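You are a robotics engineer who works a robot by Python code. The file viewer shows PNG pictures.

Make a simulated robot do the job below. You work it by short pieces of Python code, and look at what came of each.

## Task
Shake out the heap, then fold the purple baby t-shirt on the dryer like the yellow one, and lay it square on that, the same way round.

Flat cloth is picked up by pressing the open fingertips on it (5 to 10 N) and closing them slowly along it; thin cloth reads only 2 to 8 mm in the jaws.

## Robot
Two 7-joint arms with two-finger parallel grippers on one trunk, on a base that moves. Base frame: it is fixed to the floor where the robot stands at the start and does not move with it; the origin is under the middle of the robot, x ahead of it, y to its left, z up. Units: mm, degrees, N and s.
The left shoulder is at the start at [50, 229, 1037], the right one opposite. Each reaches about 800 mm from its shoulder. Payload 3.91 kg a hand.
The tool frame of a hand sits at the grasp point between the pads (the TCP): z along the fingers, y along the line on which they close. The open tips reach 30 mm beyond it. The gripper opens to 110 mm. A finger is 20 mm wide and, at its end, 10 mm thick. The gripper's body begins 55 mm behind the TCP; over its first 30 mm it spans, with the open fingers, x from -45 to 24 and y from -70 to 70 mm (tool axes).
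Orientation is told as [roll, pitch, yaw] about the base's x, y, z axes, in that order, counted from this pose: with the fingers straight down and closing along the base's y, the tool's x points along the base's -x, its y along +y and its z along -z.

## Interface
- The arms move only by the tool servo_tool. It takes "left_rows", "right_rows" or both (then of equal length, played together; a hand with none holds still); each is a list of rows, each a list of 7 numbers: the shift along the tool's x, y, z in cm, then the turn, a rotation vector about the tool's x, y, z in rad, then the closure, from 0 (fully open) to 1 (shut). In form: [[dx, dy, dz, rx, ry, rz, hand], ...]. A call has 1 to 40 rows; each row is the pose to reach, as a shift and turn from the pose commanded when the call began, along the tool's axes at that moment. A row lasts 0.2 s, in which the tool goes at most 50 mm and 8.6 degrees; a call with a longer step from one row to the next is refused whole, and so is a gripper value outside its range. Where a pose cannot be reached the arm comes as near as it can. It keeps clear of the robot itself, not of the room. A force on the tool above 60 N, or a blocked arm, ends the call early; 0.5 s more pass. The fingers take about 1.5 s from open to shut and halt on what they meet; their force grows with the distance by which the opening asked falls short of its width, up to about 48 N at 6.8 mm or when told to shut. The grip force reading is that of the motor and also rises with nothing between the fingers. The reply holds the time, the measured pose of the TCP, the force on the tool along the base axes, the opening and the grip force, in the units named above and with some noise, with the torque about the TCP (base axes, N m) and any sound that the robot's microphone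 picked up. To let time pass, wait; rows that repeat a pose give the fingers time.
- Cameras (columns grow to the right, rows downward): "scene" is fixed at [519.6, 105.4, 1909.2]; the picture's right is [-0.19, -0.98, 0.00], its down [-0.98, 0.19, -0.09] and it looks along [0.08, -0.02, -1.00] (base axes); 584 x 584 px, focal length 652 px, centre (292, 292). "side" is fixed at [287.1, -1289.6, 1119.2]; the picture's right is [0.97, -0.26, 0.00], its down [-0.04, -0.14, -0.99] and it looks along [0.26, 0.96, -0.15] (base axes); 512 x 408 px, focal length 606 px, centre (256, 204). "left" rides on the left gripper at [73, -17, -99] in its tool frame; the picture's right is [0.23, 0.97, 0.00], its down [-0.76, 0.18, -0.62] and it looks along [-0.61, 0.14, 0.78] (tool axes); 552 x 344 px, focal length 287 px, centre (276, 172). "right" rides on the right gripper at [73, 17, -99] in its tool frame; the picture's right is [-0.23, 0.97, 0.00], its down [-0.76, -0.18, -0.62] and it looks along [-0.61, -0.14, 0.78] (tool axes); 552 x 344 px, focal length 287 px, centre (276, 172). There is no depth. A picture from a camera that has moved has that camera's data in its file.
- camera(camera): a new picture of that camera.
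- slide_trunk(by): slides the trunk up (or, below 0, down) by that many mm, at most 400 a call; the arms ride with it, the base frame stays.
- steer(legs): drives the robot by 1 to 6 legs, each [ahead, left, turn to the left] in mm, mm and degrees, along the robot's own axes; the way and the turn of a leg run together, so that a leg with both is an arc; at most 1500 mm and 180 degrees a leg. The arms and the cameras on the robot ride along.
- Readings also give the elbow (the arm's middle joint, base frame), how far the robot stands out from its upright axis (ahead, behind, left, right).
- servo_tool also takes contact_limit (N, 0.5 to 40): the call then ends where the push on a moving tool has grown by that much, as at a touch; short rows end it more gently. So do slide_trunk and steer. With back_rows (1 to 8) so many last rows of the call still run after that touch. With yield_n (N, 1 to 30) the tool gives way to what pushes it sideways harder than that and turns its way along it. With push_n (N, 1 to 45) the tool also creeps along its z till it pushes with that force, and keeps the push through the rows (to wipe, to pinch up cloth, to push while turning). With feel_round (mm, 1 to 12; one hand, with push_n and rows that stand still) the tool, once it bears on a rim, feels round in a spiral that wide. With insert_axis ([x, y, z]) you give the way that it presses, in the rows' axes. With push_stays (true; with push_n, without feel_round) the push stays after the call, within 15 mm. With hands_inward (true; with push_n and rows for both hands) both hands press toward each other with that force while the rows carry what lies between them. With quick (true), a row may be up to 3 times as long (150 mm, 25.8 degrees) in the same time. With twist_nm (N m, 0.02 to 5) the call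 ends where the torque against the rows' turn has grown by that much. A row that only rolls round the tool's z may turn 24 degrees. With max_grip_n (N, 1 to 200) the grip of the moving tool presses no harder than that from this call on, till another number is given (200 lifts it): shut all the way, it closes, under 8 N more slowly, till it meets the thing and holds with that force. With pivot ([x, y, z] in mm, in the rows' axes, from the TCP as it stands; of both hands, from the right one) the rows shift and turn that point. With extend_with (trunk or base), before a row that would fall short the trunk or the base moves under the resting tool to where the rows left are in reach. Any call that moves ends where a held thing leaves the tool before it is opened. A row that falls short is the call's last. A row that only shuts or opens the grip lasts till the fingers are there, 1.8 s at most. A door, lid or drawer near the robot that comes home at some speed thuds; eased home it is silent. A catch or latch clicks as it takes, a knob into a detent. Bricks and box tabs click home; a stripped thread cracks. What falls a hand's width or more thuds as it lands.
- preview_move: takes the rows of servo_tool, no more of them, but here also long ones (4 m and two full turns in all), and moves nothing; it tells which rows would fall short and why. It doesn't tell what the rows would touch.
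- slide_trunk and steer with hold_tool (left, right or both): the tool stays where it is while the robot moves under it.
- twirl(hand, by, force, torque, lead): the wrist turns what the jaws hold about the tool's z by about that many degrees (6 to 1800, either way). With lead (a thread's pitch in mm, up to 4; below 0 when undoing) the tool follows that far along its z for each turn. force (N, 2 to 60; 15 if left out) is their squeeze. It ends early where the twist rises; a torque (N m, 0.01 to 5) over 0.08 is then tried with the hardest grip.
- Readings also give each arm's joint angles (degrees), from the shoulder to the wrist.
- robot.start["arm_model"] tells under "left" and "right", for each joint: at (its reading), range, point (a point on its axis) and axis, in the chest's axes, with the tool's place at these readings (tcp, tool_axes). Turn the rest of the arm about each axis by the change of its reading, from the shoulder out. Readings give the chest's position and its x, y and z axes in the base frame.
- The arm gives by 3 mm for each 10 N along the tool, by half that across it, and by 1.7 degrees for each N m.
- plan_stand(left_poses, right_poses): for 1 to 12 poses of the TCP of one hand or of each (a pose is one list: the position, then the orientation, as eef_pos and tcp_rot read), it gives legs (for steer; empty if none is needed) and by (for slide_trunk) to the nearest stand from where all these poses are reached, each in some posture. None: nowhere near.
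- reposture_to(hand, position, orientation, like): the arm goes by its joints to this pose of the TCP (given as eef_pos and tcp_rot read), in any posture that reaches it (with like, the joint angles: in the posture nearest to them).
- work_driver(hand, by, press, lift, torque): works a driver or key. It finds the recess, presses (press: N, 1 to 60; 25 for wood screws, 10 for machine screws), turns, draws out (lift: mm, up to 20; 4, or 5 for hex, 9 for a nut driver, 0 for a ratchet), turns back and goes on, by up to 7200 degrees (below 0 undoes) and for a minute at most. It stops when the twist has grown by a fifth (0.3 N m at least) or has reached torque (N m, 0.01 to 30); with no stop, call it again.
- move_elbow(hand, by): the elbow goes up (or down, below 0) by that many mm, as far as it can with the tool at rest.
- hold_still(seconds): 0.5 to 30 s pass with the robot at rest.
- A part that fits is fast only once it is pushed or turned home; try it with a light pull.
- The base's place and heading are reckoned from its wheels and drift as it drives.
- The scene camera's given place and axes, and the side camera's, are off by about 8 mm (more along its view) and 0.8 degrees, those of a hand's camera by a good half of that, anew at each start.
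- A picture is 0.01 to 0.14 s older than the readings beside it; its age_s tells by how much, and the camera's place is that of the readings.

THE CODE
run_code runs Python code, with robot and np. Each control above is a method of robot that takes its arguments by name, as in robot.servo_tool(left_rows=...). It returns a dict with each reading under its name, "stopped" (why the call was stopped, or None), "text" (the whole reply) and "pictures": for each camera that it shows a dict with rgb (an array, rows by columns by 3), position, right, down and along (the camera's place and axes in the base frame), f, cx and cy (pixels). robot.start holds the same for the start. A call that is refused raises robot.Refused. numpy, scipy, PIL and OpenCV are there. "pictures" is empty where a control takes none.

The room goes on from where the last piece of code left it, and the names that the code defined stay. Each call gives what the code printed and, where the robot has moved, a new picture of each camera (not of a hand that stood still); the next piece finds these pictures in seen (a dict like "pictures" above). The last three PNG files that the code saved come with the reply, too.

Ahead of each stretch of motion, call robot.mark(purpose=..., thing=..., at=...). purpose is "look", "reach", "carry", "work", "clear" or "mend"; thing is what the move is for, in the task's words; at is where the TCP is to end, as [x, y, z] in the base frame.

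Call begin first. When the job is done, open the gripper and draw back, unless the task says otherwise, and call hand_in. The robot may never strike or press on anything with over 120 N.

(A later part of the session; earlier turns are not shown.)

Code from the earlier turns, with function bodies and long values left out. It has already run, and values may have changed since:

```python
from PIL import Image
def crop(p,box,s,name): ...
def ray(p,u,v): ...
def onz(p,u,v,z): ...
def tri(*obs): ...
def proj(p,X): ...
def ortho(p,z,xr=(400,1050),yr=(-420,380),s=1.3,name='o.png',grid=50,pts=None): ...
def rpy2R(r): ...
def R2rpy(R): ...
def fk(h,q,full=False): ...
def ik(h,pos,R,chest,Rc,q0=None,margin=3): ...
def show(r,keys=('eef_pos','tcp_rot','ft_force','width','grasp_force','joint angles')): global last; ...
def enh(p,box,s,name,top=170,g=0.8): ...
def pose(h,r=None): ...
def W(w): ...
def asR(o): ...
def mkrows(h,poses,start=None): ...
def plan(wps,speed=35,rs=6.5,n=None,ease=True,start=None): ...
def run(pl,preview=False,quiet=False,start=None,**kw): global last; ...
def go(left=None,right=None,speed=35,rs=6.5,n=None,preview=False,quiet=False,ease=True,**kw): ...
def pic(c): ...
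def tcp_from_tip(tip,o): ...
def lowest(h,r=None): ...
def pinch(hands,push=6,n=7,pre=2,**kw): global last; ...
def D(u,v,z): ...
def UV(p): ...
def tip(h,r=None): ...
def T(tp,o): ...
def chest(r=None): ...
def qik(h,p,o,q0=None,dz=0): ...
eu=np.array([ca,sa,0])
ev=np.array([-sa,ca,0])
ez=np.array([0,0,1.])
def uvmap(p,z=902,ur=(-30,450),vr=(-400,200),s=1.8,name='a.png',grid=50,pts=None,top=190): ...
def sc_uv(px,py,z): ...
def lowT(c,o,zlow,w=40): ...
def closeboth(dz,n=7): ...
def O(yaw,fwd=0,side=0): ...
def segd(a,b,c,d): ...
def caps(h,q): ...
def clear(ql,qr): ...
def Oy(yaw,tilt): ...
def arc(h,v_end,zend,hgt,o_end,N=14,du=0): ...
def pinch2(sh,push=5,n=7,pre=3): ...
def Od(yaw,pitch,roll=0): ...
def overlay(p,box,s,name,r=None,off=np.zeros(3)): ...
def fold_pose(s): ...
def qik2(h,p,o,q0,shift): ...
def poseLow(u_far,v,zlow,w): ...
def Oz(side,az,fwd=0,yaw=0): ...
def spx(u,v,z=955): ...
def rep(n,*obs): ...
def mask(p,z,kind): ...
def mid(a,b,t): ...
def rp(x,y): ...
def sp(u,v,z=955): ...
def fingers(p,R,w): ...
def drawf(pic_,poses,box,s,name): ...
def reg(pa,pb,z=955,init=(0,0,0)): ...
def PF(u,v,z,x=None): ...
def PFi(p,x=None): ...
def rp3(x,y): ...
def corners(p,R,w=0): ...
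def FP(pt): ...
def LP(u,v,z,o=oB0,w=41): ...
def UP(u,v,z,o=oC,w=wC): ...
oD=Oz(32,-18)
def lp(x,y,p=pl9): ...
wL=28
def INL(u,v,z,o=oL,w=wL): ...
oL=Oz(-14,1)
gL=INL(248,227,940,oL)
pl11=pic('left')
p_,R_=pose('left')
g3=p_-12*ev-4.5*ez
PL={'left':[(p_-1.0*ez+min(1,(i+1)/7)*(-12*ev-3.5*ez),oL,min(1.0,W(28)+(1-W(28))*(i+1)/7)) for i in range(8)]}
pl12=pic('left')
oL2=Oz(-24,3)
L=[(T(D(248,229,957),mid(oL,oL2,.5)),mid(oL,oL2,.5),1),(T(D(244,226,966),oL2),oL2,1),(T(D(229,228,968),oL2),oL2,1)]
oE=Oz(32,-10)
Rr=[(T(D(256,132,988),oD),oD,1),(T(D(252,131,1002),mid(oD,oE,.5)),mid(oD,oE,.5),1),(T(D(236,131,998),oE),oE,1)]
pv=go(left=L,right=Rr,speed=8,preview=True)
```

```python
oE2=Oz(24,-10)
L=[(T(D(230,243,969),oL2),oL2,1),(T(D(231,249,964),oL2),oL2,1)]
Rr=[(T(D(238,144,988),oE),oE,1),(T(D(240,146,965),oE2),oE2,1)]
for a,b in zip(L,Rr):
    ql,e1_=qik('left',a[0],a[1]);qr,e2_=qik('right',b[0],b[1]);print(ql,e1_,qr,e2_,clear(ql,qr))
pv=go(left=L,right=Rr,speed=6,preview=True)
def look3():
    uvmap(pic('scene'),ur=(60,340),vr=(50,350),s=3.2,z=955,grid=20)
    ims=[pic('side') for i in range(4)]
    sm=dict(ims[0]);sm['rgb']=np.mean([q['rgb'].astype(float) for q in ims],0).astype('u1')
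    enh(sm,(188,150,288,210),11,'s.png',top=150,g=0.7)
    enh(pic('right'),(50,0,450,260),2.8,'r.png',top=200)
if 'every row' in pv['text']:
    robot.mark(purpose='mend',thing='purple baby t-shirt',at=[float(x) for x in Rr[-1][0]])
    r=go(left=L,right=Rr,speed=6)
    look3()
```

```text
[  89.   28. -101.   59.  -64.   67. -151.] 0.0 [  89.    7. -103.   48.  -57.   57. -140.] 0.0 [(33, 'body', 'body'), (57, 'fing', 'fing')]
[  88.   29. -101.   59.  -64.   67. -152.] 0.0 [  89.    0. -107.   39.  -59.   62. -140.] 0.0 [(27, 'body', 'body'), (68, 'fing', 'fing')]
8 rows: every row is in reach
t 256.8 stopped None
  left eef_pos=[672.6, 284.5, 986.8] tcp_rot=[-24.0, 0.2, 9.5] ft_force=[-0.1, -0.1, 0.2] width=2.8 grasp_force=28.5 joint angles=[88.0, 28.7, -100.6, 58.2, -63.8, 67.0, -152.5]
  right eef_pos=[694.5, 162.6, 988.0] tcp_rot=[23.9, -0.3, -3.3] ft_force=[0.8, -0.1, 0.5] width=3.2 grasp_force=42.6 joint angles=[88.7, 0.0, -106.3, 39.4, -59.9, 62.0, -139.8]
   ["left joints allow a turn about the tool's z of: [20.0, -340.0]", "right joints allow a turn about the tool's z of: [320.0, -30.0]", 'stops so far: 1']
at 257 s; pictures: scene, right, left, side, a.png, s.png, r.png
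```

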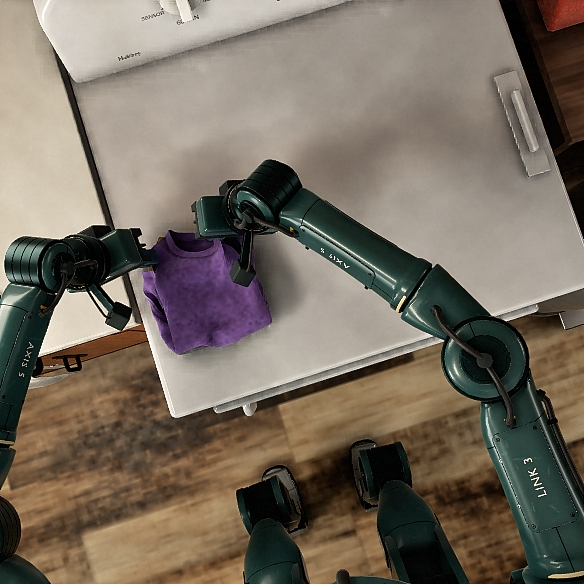

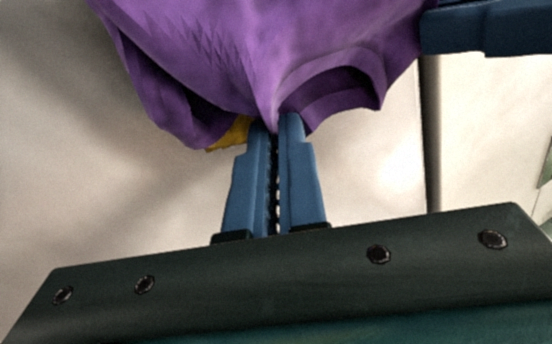

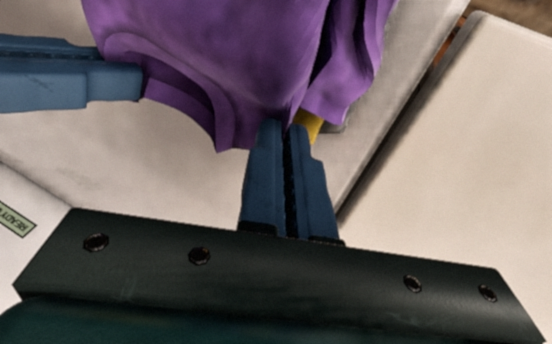

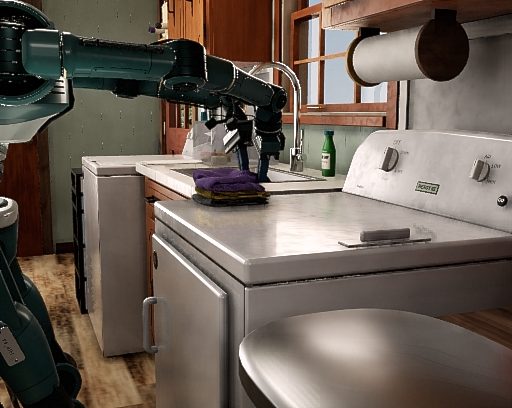

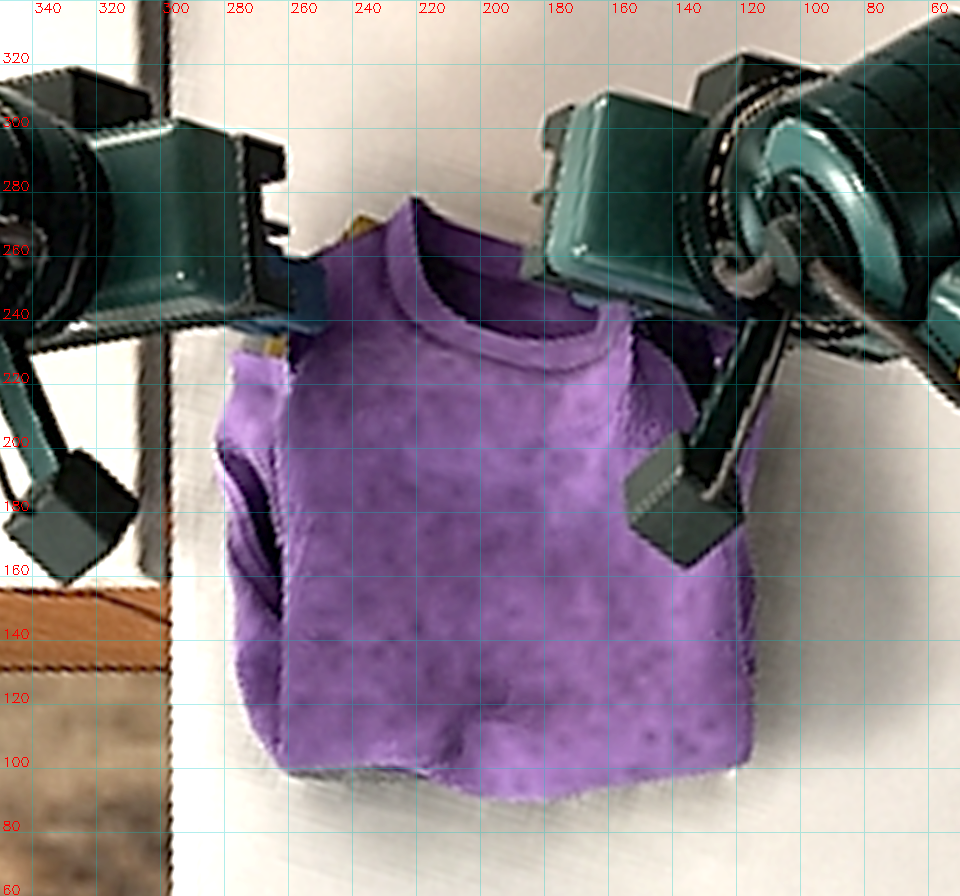

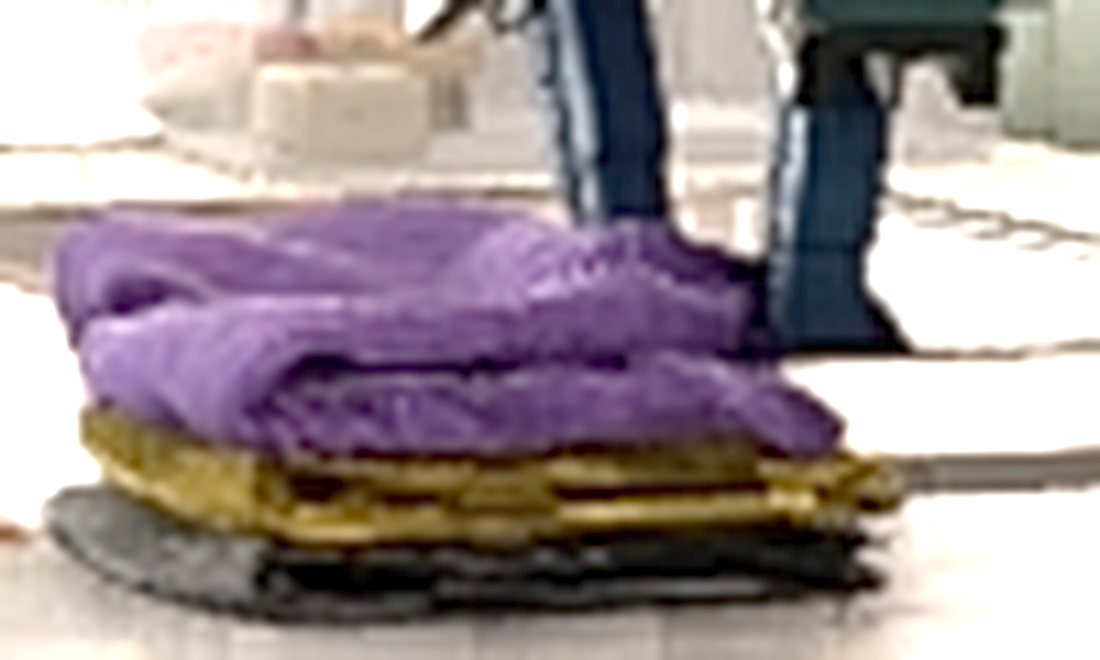

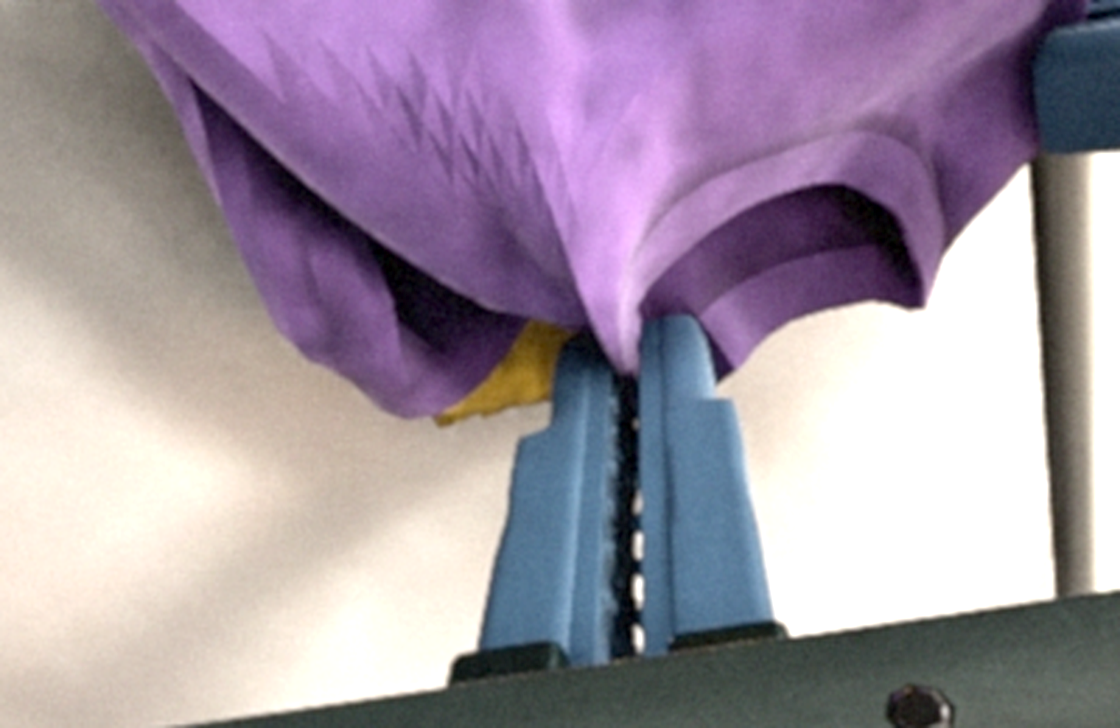

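```python
oE3=Oz(22,-10)
L=[(T(D(232,258,962),oL2),oL2,1),(T(D(233,263,957),oL2),oL2,1)]
Rr=[(T(D(241,155,961),oE3),oE3,1),(T(D(242,160,956),oE3),oE3,1)]
for a,b in zip(L,Rr):
    ql,e1_=qik('left',a[0],a[1]);qr,e2_=qik('right',b[0],b[1]);print(ql,e1_,qr,e2_,clear(ql,qr))
pv=go(left=L,right=Rr,speed=5,preview=True)
if 'every row' in pv['text']:
    robot.mark(purpose='mend',thing='purple baby t-shirt',at=[float(x) for x in Rr[-1][0]])
    r=go(left=L,right=Rr,speed=5)
    look3()
```

```text
[  88.   29. -101.   58.  -64.   67. -154.] 0.0 [  88.   -4. -107.   34.  -60.   64. -140.] 0.0 [(15, 'body', 'body'), (59, 'body', 'hand')]
[  87.   30. -100.   57.  -64.   67. -155.] 0.0 [  87.   -5. -107.   31.  -60.   64. -141.] 0.0 [(32, 'body', 'body'), (75, 'body', 'hand')]
5 rows: every row is in reach
t 258.2 stopped None
  left eef_pos=[673.4, 297.0, 980.4] tcp_rot=[-24.1, -0.3, 9.5] ft_force=[-0.1, 0.0, 0.0] width=2.8 grasp_force=29.1 joint angles=[87.1, 29.8, -100.3, 57.7, -63.9, 66.7, -154.4]
  right eef_pos=[695.3, 176.4, 979.1] tcp_rot=[22.1, 0.1, -3.4] ft_force=[0.3, -0.3, 0.7] width=3.2 grasp_force=42.8 joint angles=[87.1, -5.5, -106.5, 31.2, -60.0, 64.5, -141.4]
   ["left joints allow a turn about the tool's z of: [20.0, -340.0]", "right joints allow a turn about the tool's z of: [320.0, -30.0]", 'stops so far: 1']
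at 258 s; pictures: scene, right, left, side, a.png, s.png, r.png
```

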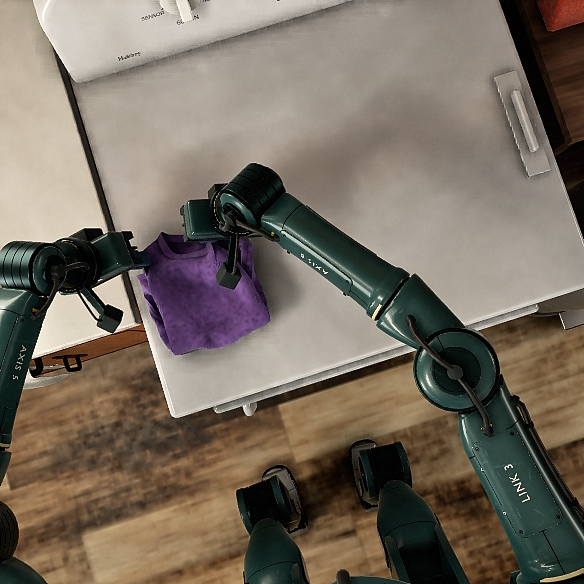

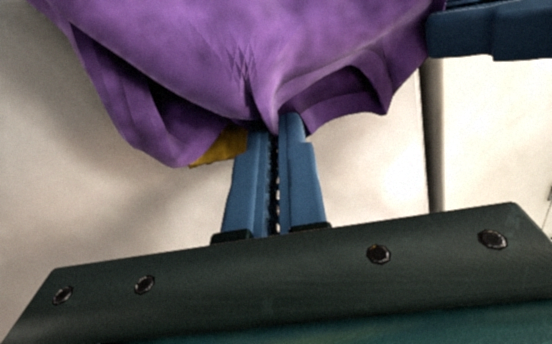

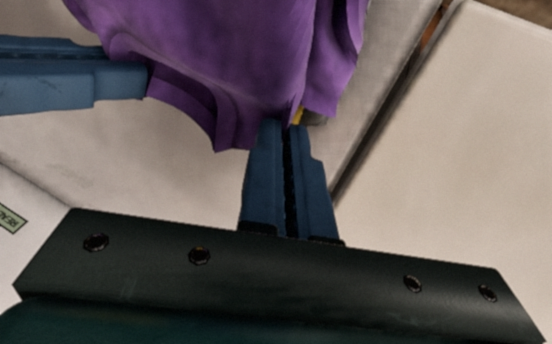

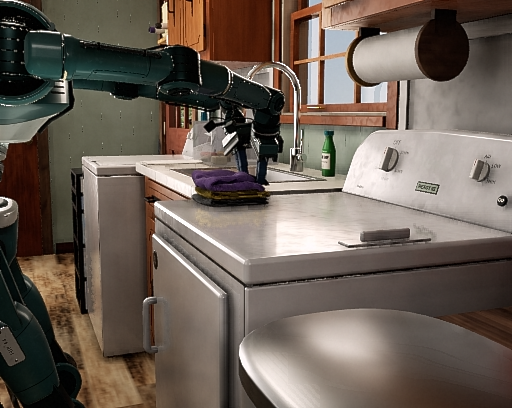

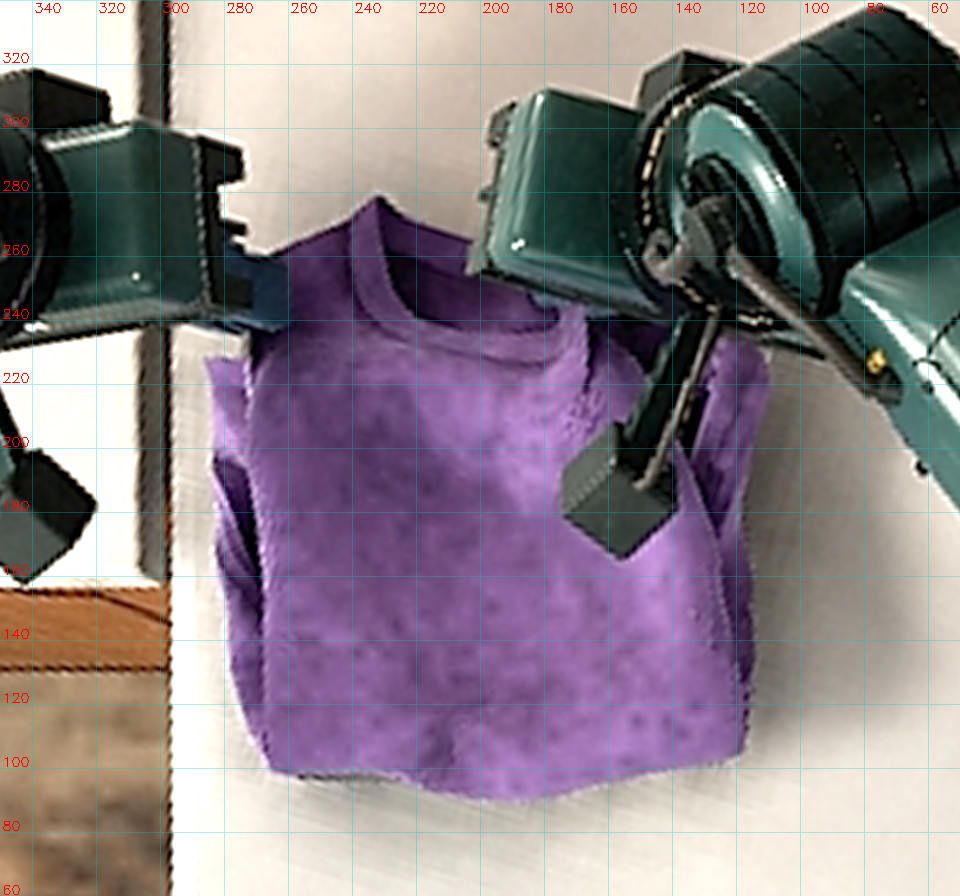

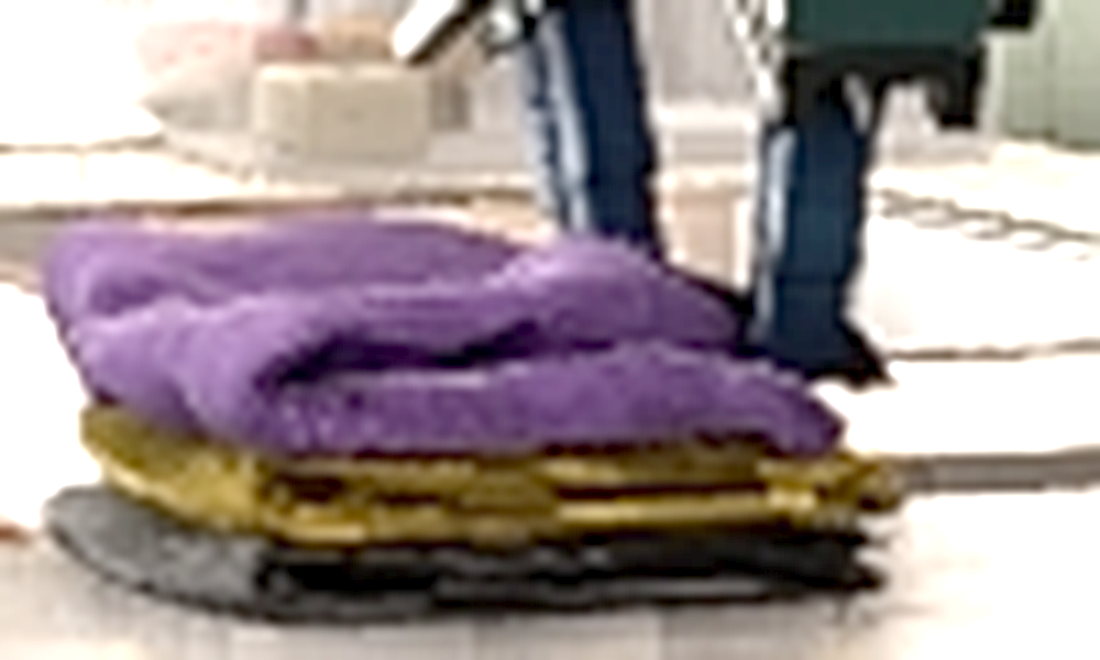

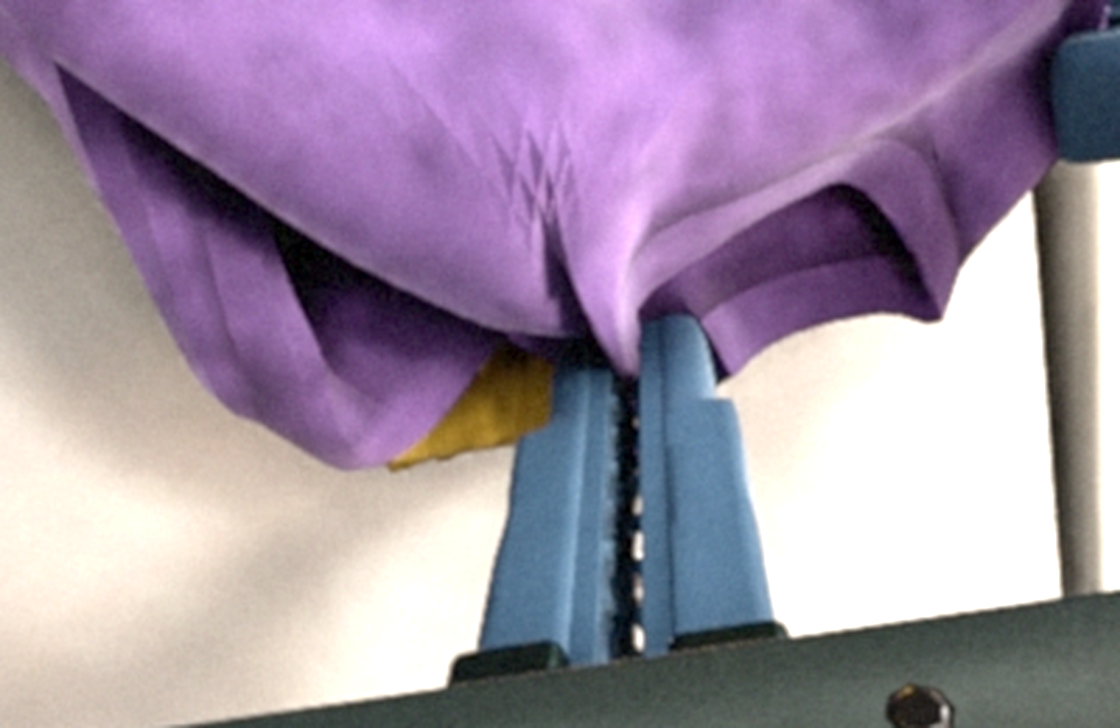

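```python
p_,R_=pose('right');y_=oE3[:,1]
a=p_-9*y_+4*ez
oE4=Oz(32,-14)
Rr=[(a,oE3,W(22)),(a-12*ev+3*eu+1*ez,oE3,W(22)),(a-20*ev+3*eu+24*ez,oE3,W(24)),(T(D(235,85,1000),oE4),oE4,W(24))]
PL=plan({'right':Rr},speed=14)
PL['right']=[(p_+(a-p_)*(i+1)/4,oE3,1-(1-W(22))*(i+1)/4) for i in range(4)]+plan({'right':Rr[1:]},speed=10,start={'right':(a,oE3)})['right']
PL['right']=PL['right'][:4]+[(p,R,W(22)) for p,R,g in PL['right'][4:]]
print(len(PL['right']))
robot.mark(purpose='mend',thing='purple baby t-shirt',at=[float(x) for x in Rr[-1][0]])
r=run(PL)
look3()
```

```text
15
t 261.9 stopped None
  left eef_pos=[673.0, 297.6, 980.0] tcp_rot=[-24.1, -0.3, 9.5] ft_force=[-0.1, -0.1, 0.1] width=2.8 grasp_force=29.2 joint angles=[86.8, 29.8, -100.3, 57.5, -63.9, 66.4, -154.6]
  right eef_pos=[694.0, 98.1, 1021.3] tcp_rot=[32.1, -0.1, -7.7] ft_force=[0.6, -0.5, 0.1] width=22.2 grasp_force=0.1 joint angles=[91.8, 18.1, -104.3, 59.9, -58.7, 54.5, -135.9]
   ["right joints allow a turn about the tool's z of: [330.0, -40.0]", 'stops so far: 1']
at 263 s; pictures: scene, right, side, a.png, s.png, r.png
```

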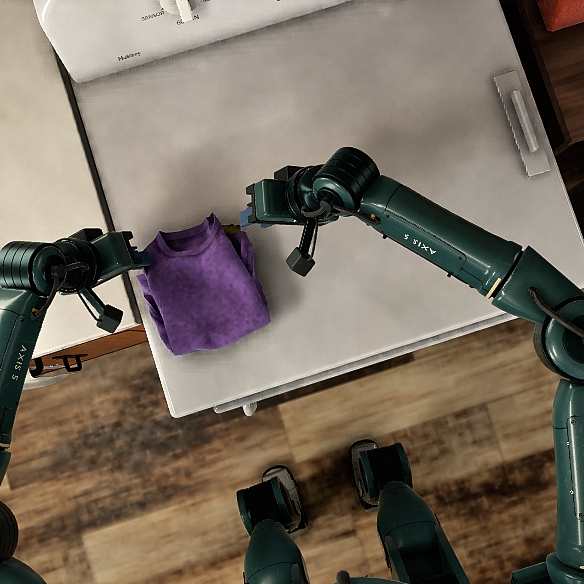

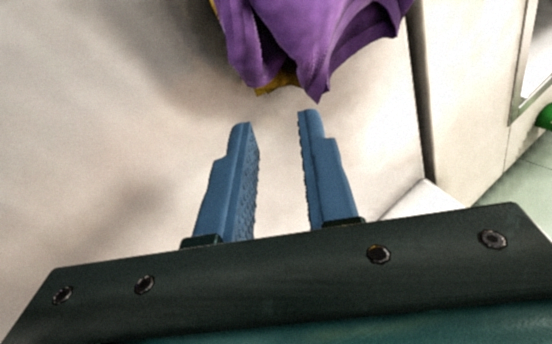

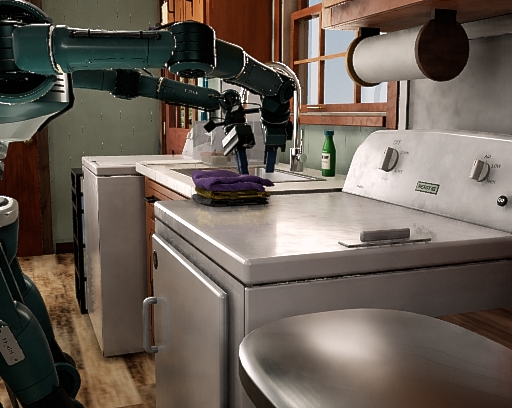

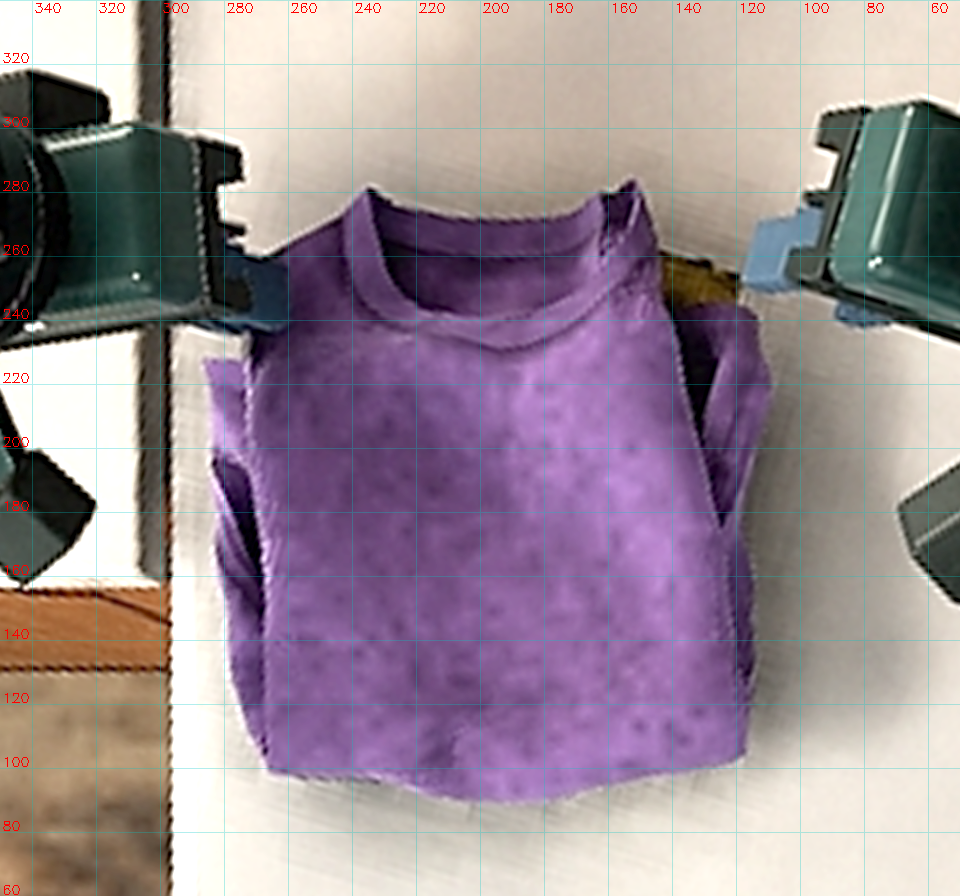

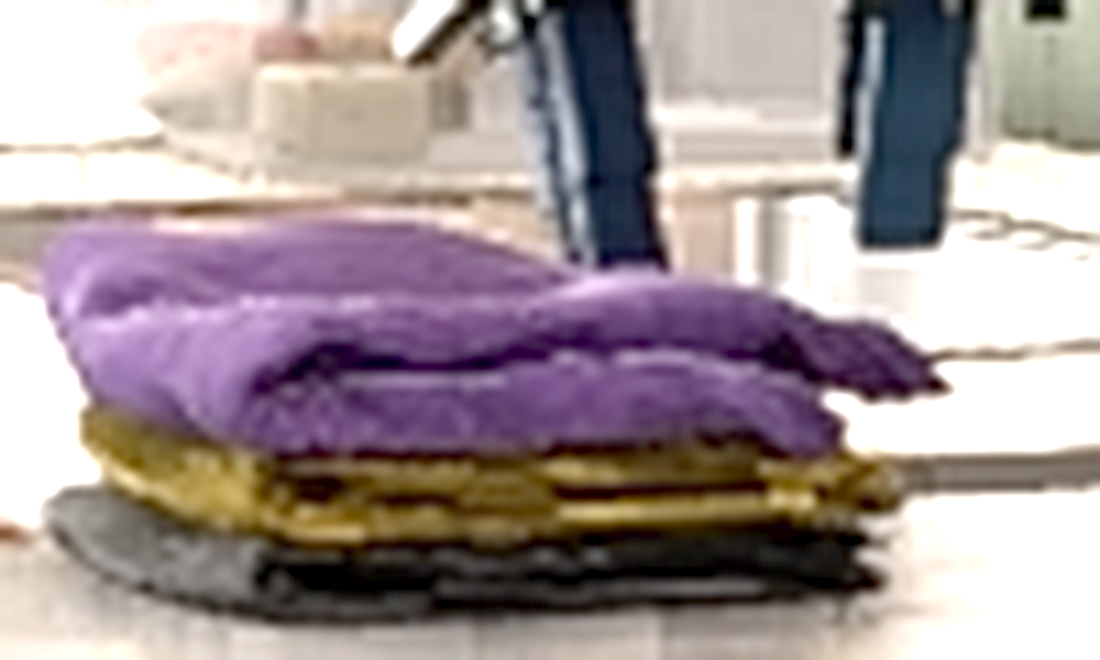

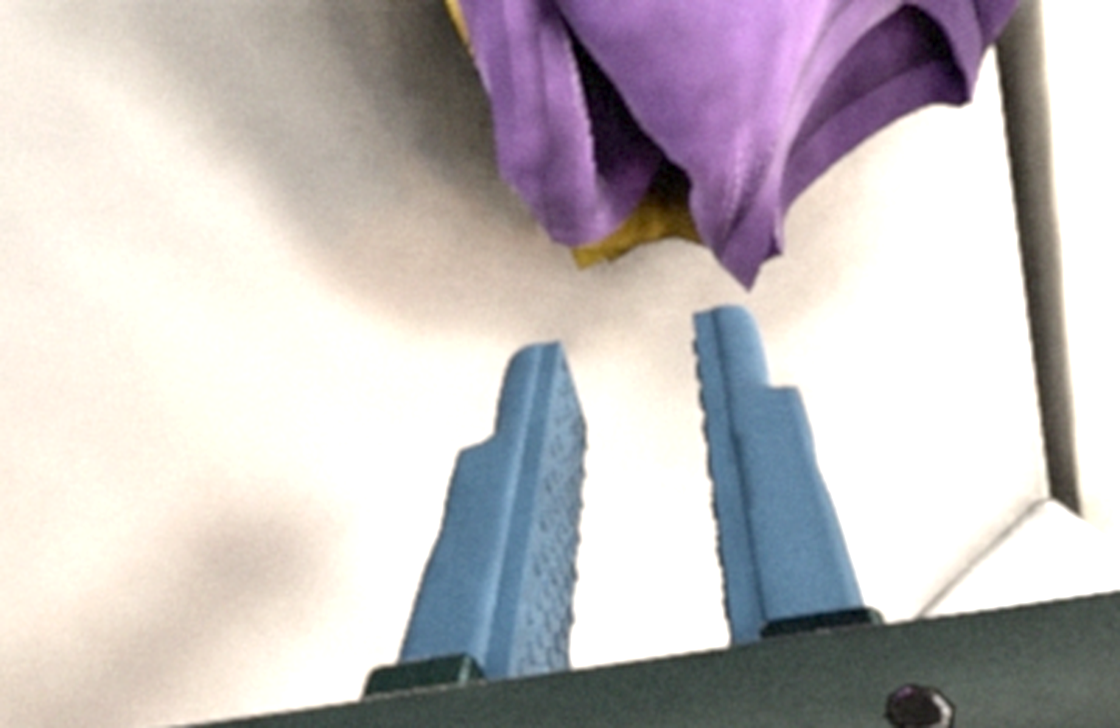

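```python
p_,R_=pose('left');y_=oL2[:,1]
a=p_+6*y_+5*ez
oL3=Oz(-30,14)
end=T(D(215,310,1005),oL3)
PL={'left':[(p_+(a-p_)*(i+1)/3,oL2,1-(1-W(20))*(i+1)/3) for i in range(3)]}
PL['left']+=[(p,R,W(20)) for p,R,g in plan({'left':[(a+22*ez+2*ev,oL2,W(20)),(end,oL3,W(20))]},speed=16,start={'left':(a,oL2)})['left']]
robot.mark(purpose='clear',thing='purple baby t-shirt',at=[float(x) for x in end])
r=run(PL)
ims=[pic('scene') for i in range(4)]
pn=dict(ims[0]);pn['rgb']=np.mean([q['rgb'].astype(float) for q in ims],0).astype('u1')
uvmap(pn,ur=(60,340),vr=(50,350),s=3.2,z=955,grid=20)
mp=mask(pn,955,'p')
ims=[pic('side') for i in range(4)]
sm=dict(ims[0]);sm['rgb']=np.mean([q['rgb'].astype(float) for q in ims],0).astype('u1')
enh(sm,(188,150,288,210),11,'s.png',top=150,g=0.7)
pl13=pic('left');pr13=pic('right')
Image.fromarray(np.vstack([pl13['rgb'][:200],pr13['rgb'][:200]])).resize((1104,800),Image.BICUBIC).save('l.png')
```

```text
t 265.6 stopped None
  left eef_pos=[646.1, 342.8, 1026.7] tcp_rot=[-30.0, -0.3, 20.9] ft_force=[-0.1, -0.1, 0.0] width=19.8 grasp_force=0.0 joint angles=[90.3, 44.7, -98.2, 73.3, -63.8, 62.3, -143.0]
  right eef_pos=[694.8, 98.1, 1020.9] tcp_rot=[32.1, -0.1, -7.7] ft_force=[0.1, -0.7, 0.3] width=22.2 grasp_force=0.1 joint angles=[91.8, 17.9, -104.2, 59.6, -58.6, 54.7, -136.1]
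   ["left joints allow a turn about the tool's z of: [30.0, -330.0]", 'stops so far: 1']
p area 28139.25 centroid 181.9 198.4 u [ 89.   98.  269.5 282.5] v [109.5 119.  277.  285.5] rect ((185.58474731445312, 197.2705841064453), (193.2864227294922, 175.97503662109375), 0.35367318987846375)
at 266 s; pictures: scene, left, side, a.png, s.png, l.png
```

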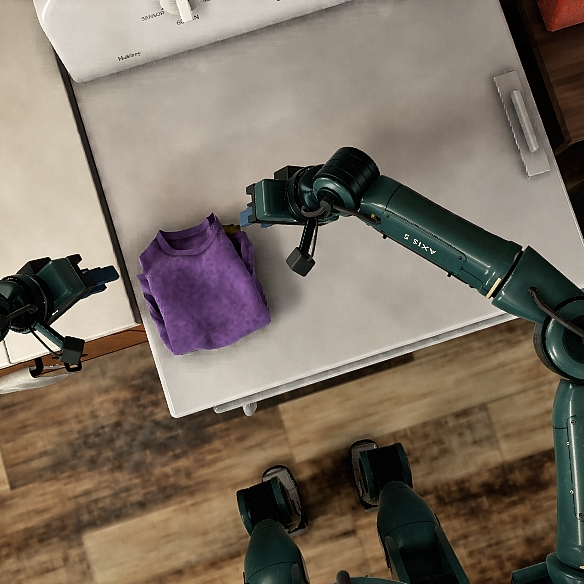

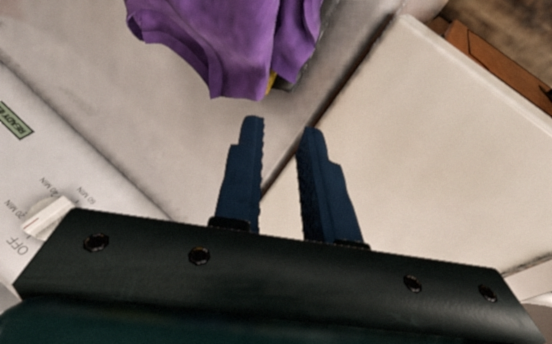

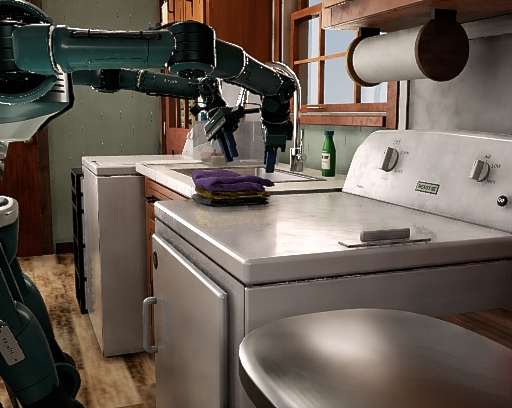

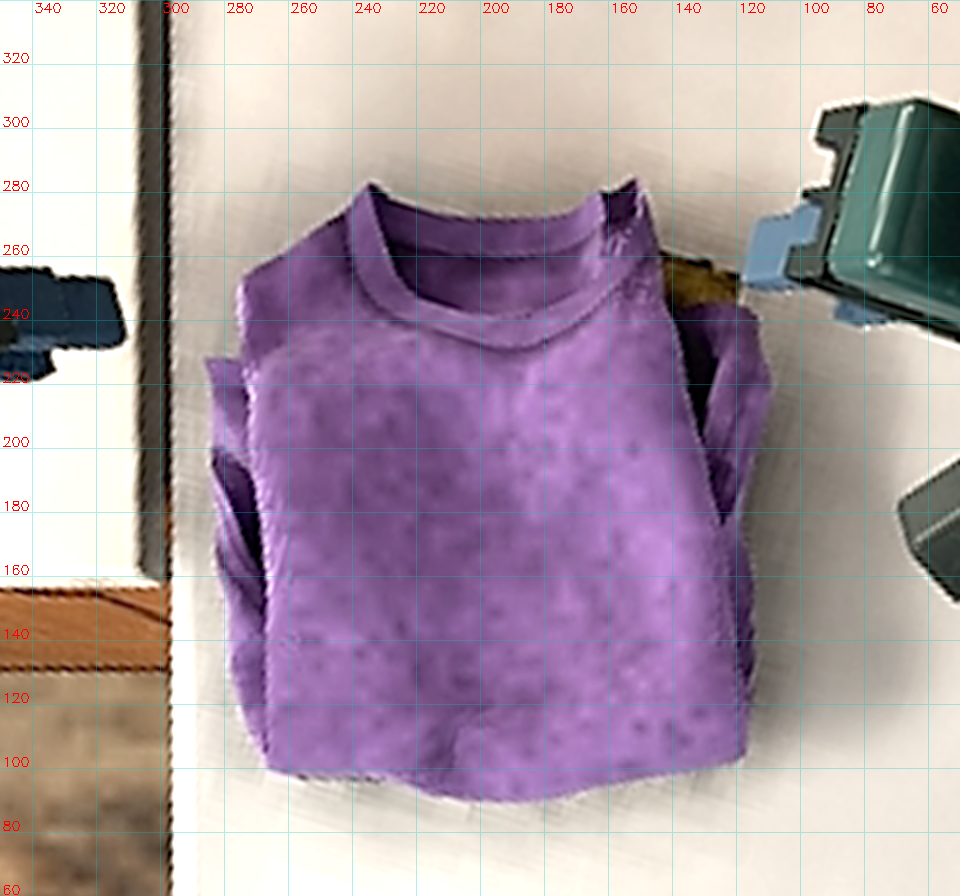

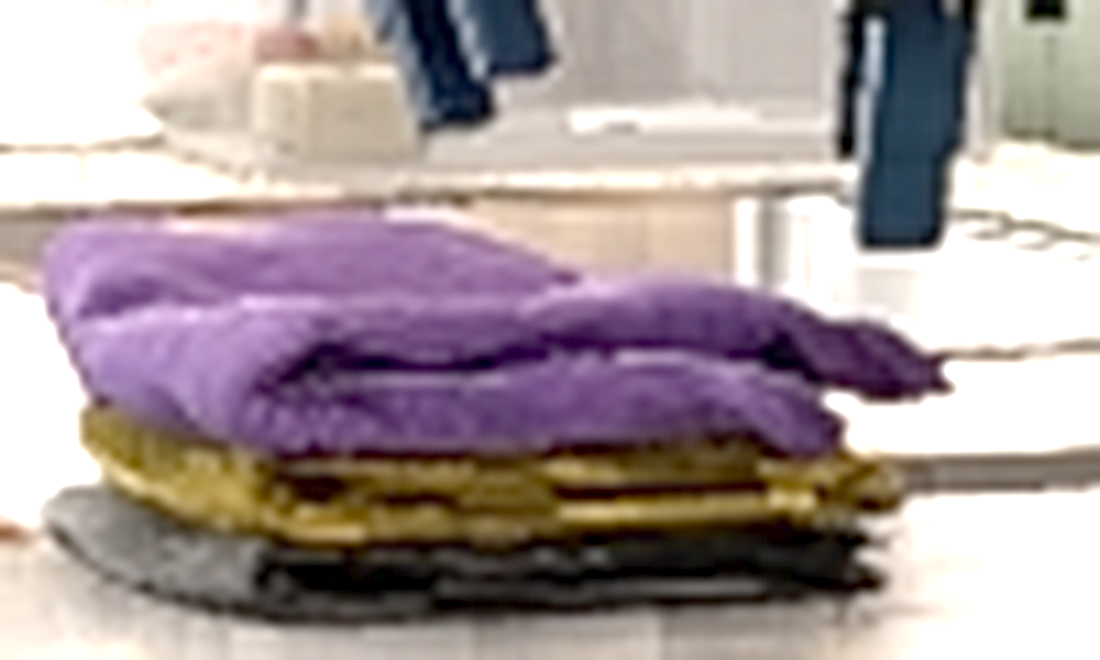

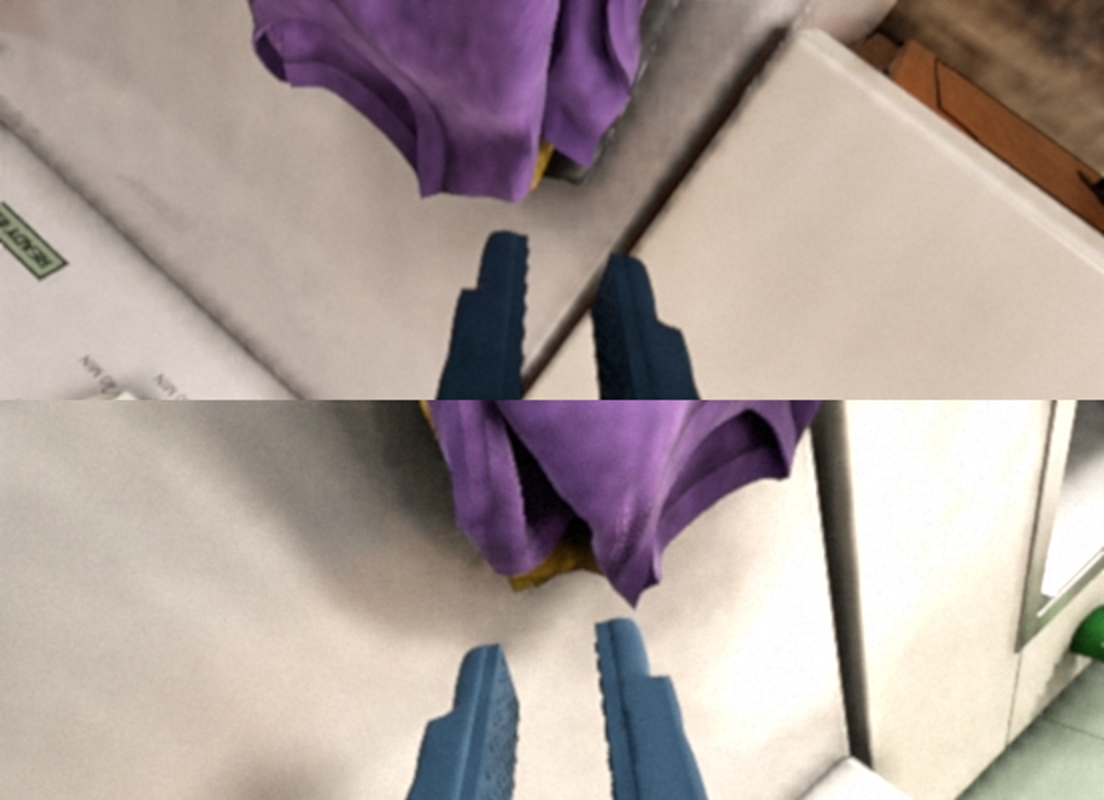

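```python
oTL=Oz(-16,4);oTR=Oz(16,-4)
fl=oTL@np.array([0,-10,30]);fr=oTR@np.array([0,10,30])
print(np.round([fl@ev,fl[2],fr@ev,fr[2]],1))
def TL(u,v,z): return D(u,v,z)-fl
def TR(u,v,z): return D(u,v,z)-fr
L0=[(TL(198,296,960),oTL,1),(TL(195,290,935),oTL,1)]
R0=[(TR(215,86,960),oTR,1),(TR(212,90,938),oTR,1)]
L1=[(TL(195,274,938),oTL,1),(TL(195,266,942.5),oTL,1),(TL(195,256,945),oTL,1)]
R1=[(TR(212,104,941),oTR,1),(TR(212,113,943.5),oTR,1),(TR(212,127,947),oTR,1)]
ql,e1_=qik('left',*L1[-1][:2]);qr,e2_=qik('right',*R1[-1][:2]);print(ql,e1_,qr,e2_,clear(ql,qr))
pv=go(left=L0,right=R0,speed=16,preview=True)
if 'every row' in pv['text']:
    robot.mark(purpose='mend',thing='purple baby t-shirt',at=[float(x) for x in R1[-1][0]])
    r=go(left=L0,right=R0,speed=16,quiet=True)
    print(lowest('left'),lowest('right'),r['stopped'])
    r=go(left=L1,right=R1,speed=7)
    look3()
```

```text
[-17.8 -26.1  17.8 -26.1]
[  90.   34. -105.   72.  -72.   65. -141.] 0.0 [  91.    4. -111.   49.  -63.   64. -139.] 0.0 [(45, 'body', 'body'), (90, 'body', 'hand')]
Traceback (most recent call last):
  File "code9", line 56, in go
    return run(plan(w,speed,rs,n,ease),preview,quiet,**kw)
               ~~~~^^^^^^^^^^^^^^^^^^^
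  File "code9", line 18, in plan
    p,R=(start or {}).get(h) or pose(h);g=grip[h];Ps=[p];Rs=[R];Gs=[g]
                                ~~~~^^^
  File "code9", line 5, in pose
    return np.array(r[h+'_eef_pos'],float),rpy2R(r[h+'_tcp_rot'])
                                           ~~~~~^^^^^^^^^^^^^^^^^
  File "code5", line 6, in rpy2R
    def rpy2R(r): return Rot.from_euler('xyz',r,degrees=True).as_matrix()@R0
                         ~~~~~~~~~~~~~~~~~~~~~~~~~~~~~~~~~~~~~~~~~~~~~~~~^~~
ValueError: setting an array element with a sequence. The requested array has an inhomogeneous shape after 2 dimensions. The detected shape was (2, 3) + inhomogeneous part.
at 266 s; pictures: none, as the robot has not moved
```

```python
RA0=R0
R0=np.diag([-1.,1.,-1.])
import types
used=set()
def names(c):
    s=set(c.co_names)
    for k in c.co_consts:
        if isinstance(k,types.CodeType): s|=names(k)
    return s
for nm in ('go','plan','run','pose','tip','T','O','Oz','D','UV','asR','rpy2R','mkrows','W','qik','ik','chest','clear','caps','segd','show','uvmap','lowest','proj','ray','spx'):
    used|=names(globals()[nm].__code__)
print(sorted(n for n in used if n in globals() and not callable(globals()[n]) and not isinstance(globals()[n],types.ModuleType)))
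print(pose('left')[1].round(2),Oz(-30,14).round(2),UV(tip('left')),UV(tip('right')))
```

```text
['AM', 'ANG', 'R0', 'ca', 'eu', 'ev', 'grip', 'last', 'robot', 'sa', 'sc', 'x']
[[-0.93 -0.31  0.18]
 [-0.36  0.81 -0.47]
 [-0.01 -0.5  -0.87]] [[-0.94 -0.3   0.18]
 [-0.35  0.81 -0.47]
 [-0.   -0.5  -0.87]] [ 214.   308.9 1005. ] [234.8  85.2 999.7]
at 266 s; pictures: none, as the robot has not moved
```

```python
pv=go(left=L0,right=RA0,speed=16,preview=True)
if 'every row' in pv['text']:
    robot.mark(purpose='mend',thing='purple baby t-shirt',at=[float(x) for x in R1[-1][0]])
    PA=plan({'left':L0,'right':RA0},speed=16)
    PB=plan({'left':L1,'right':R1},speed=7,start={'left':L0[-1][:2],'right':RA0[-1][:2]})
    PL={h:PA[h]+[(p,R,1.0) for p,R,g in PB[h]] for h in PA}
    pv=run(PL,preview=True)
    if 'every row' in pv['text']:
        r=run(PL)
        print(lowest('left'),lowest('right'))
        look3()
```

```text
6 rows: every row is in reach
13 rows: every row is in reach
t 268.7 stopped None
  left eef_pos=[635.3, 294.7, 970.9] tcp_rot=[-16.2, 0.3, 10.5] ft_force=[-0.1, 0.3, 0.1] width=0.0 grasp_force=37.1 joint angles=[91.2, 33.3, -106.7, 71.4, -70.5, 64.8, -141.8]
  right eef_pos=[669.7, 131.9, 973.0] tcp_rot=[15.8, 0.3, 2.3] ft_force=[0.5, -0.6, -0.1] width=0.0 grasp_force=37.3 joint angles=[90.6, 4.0, -109.7, 49.1, -64.1, 65.0, -138.3]
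   ["left joints allow a turn about the tool's z of: [30.0, -330.0]", "right joints allow a turn about the tool's z of: [320.0, -30.0]", 'stops so far: 1']
939.8073264418393 941.90328413367
at 269 s; pictures: scene, right, left, side, a.png, s.png, r.png
```

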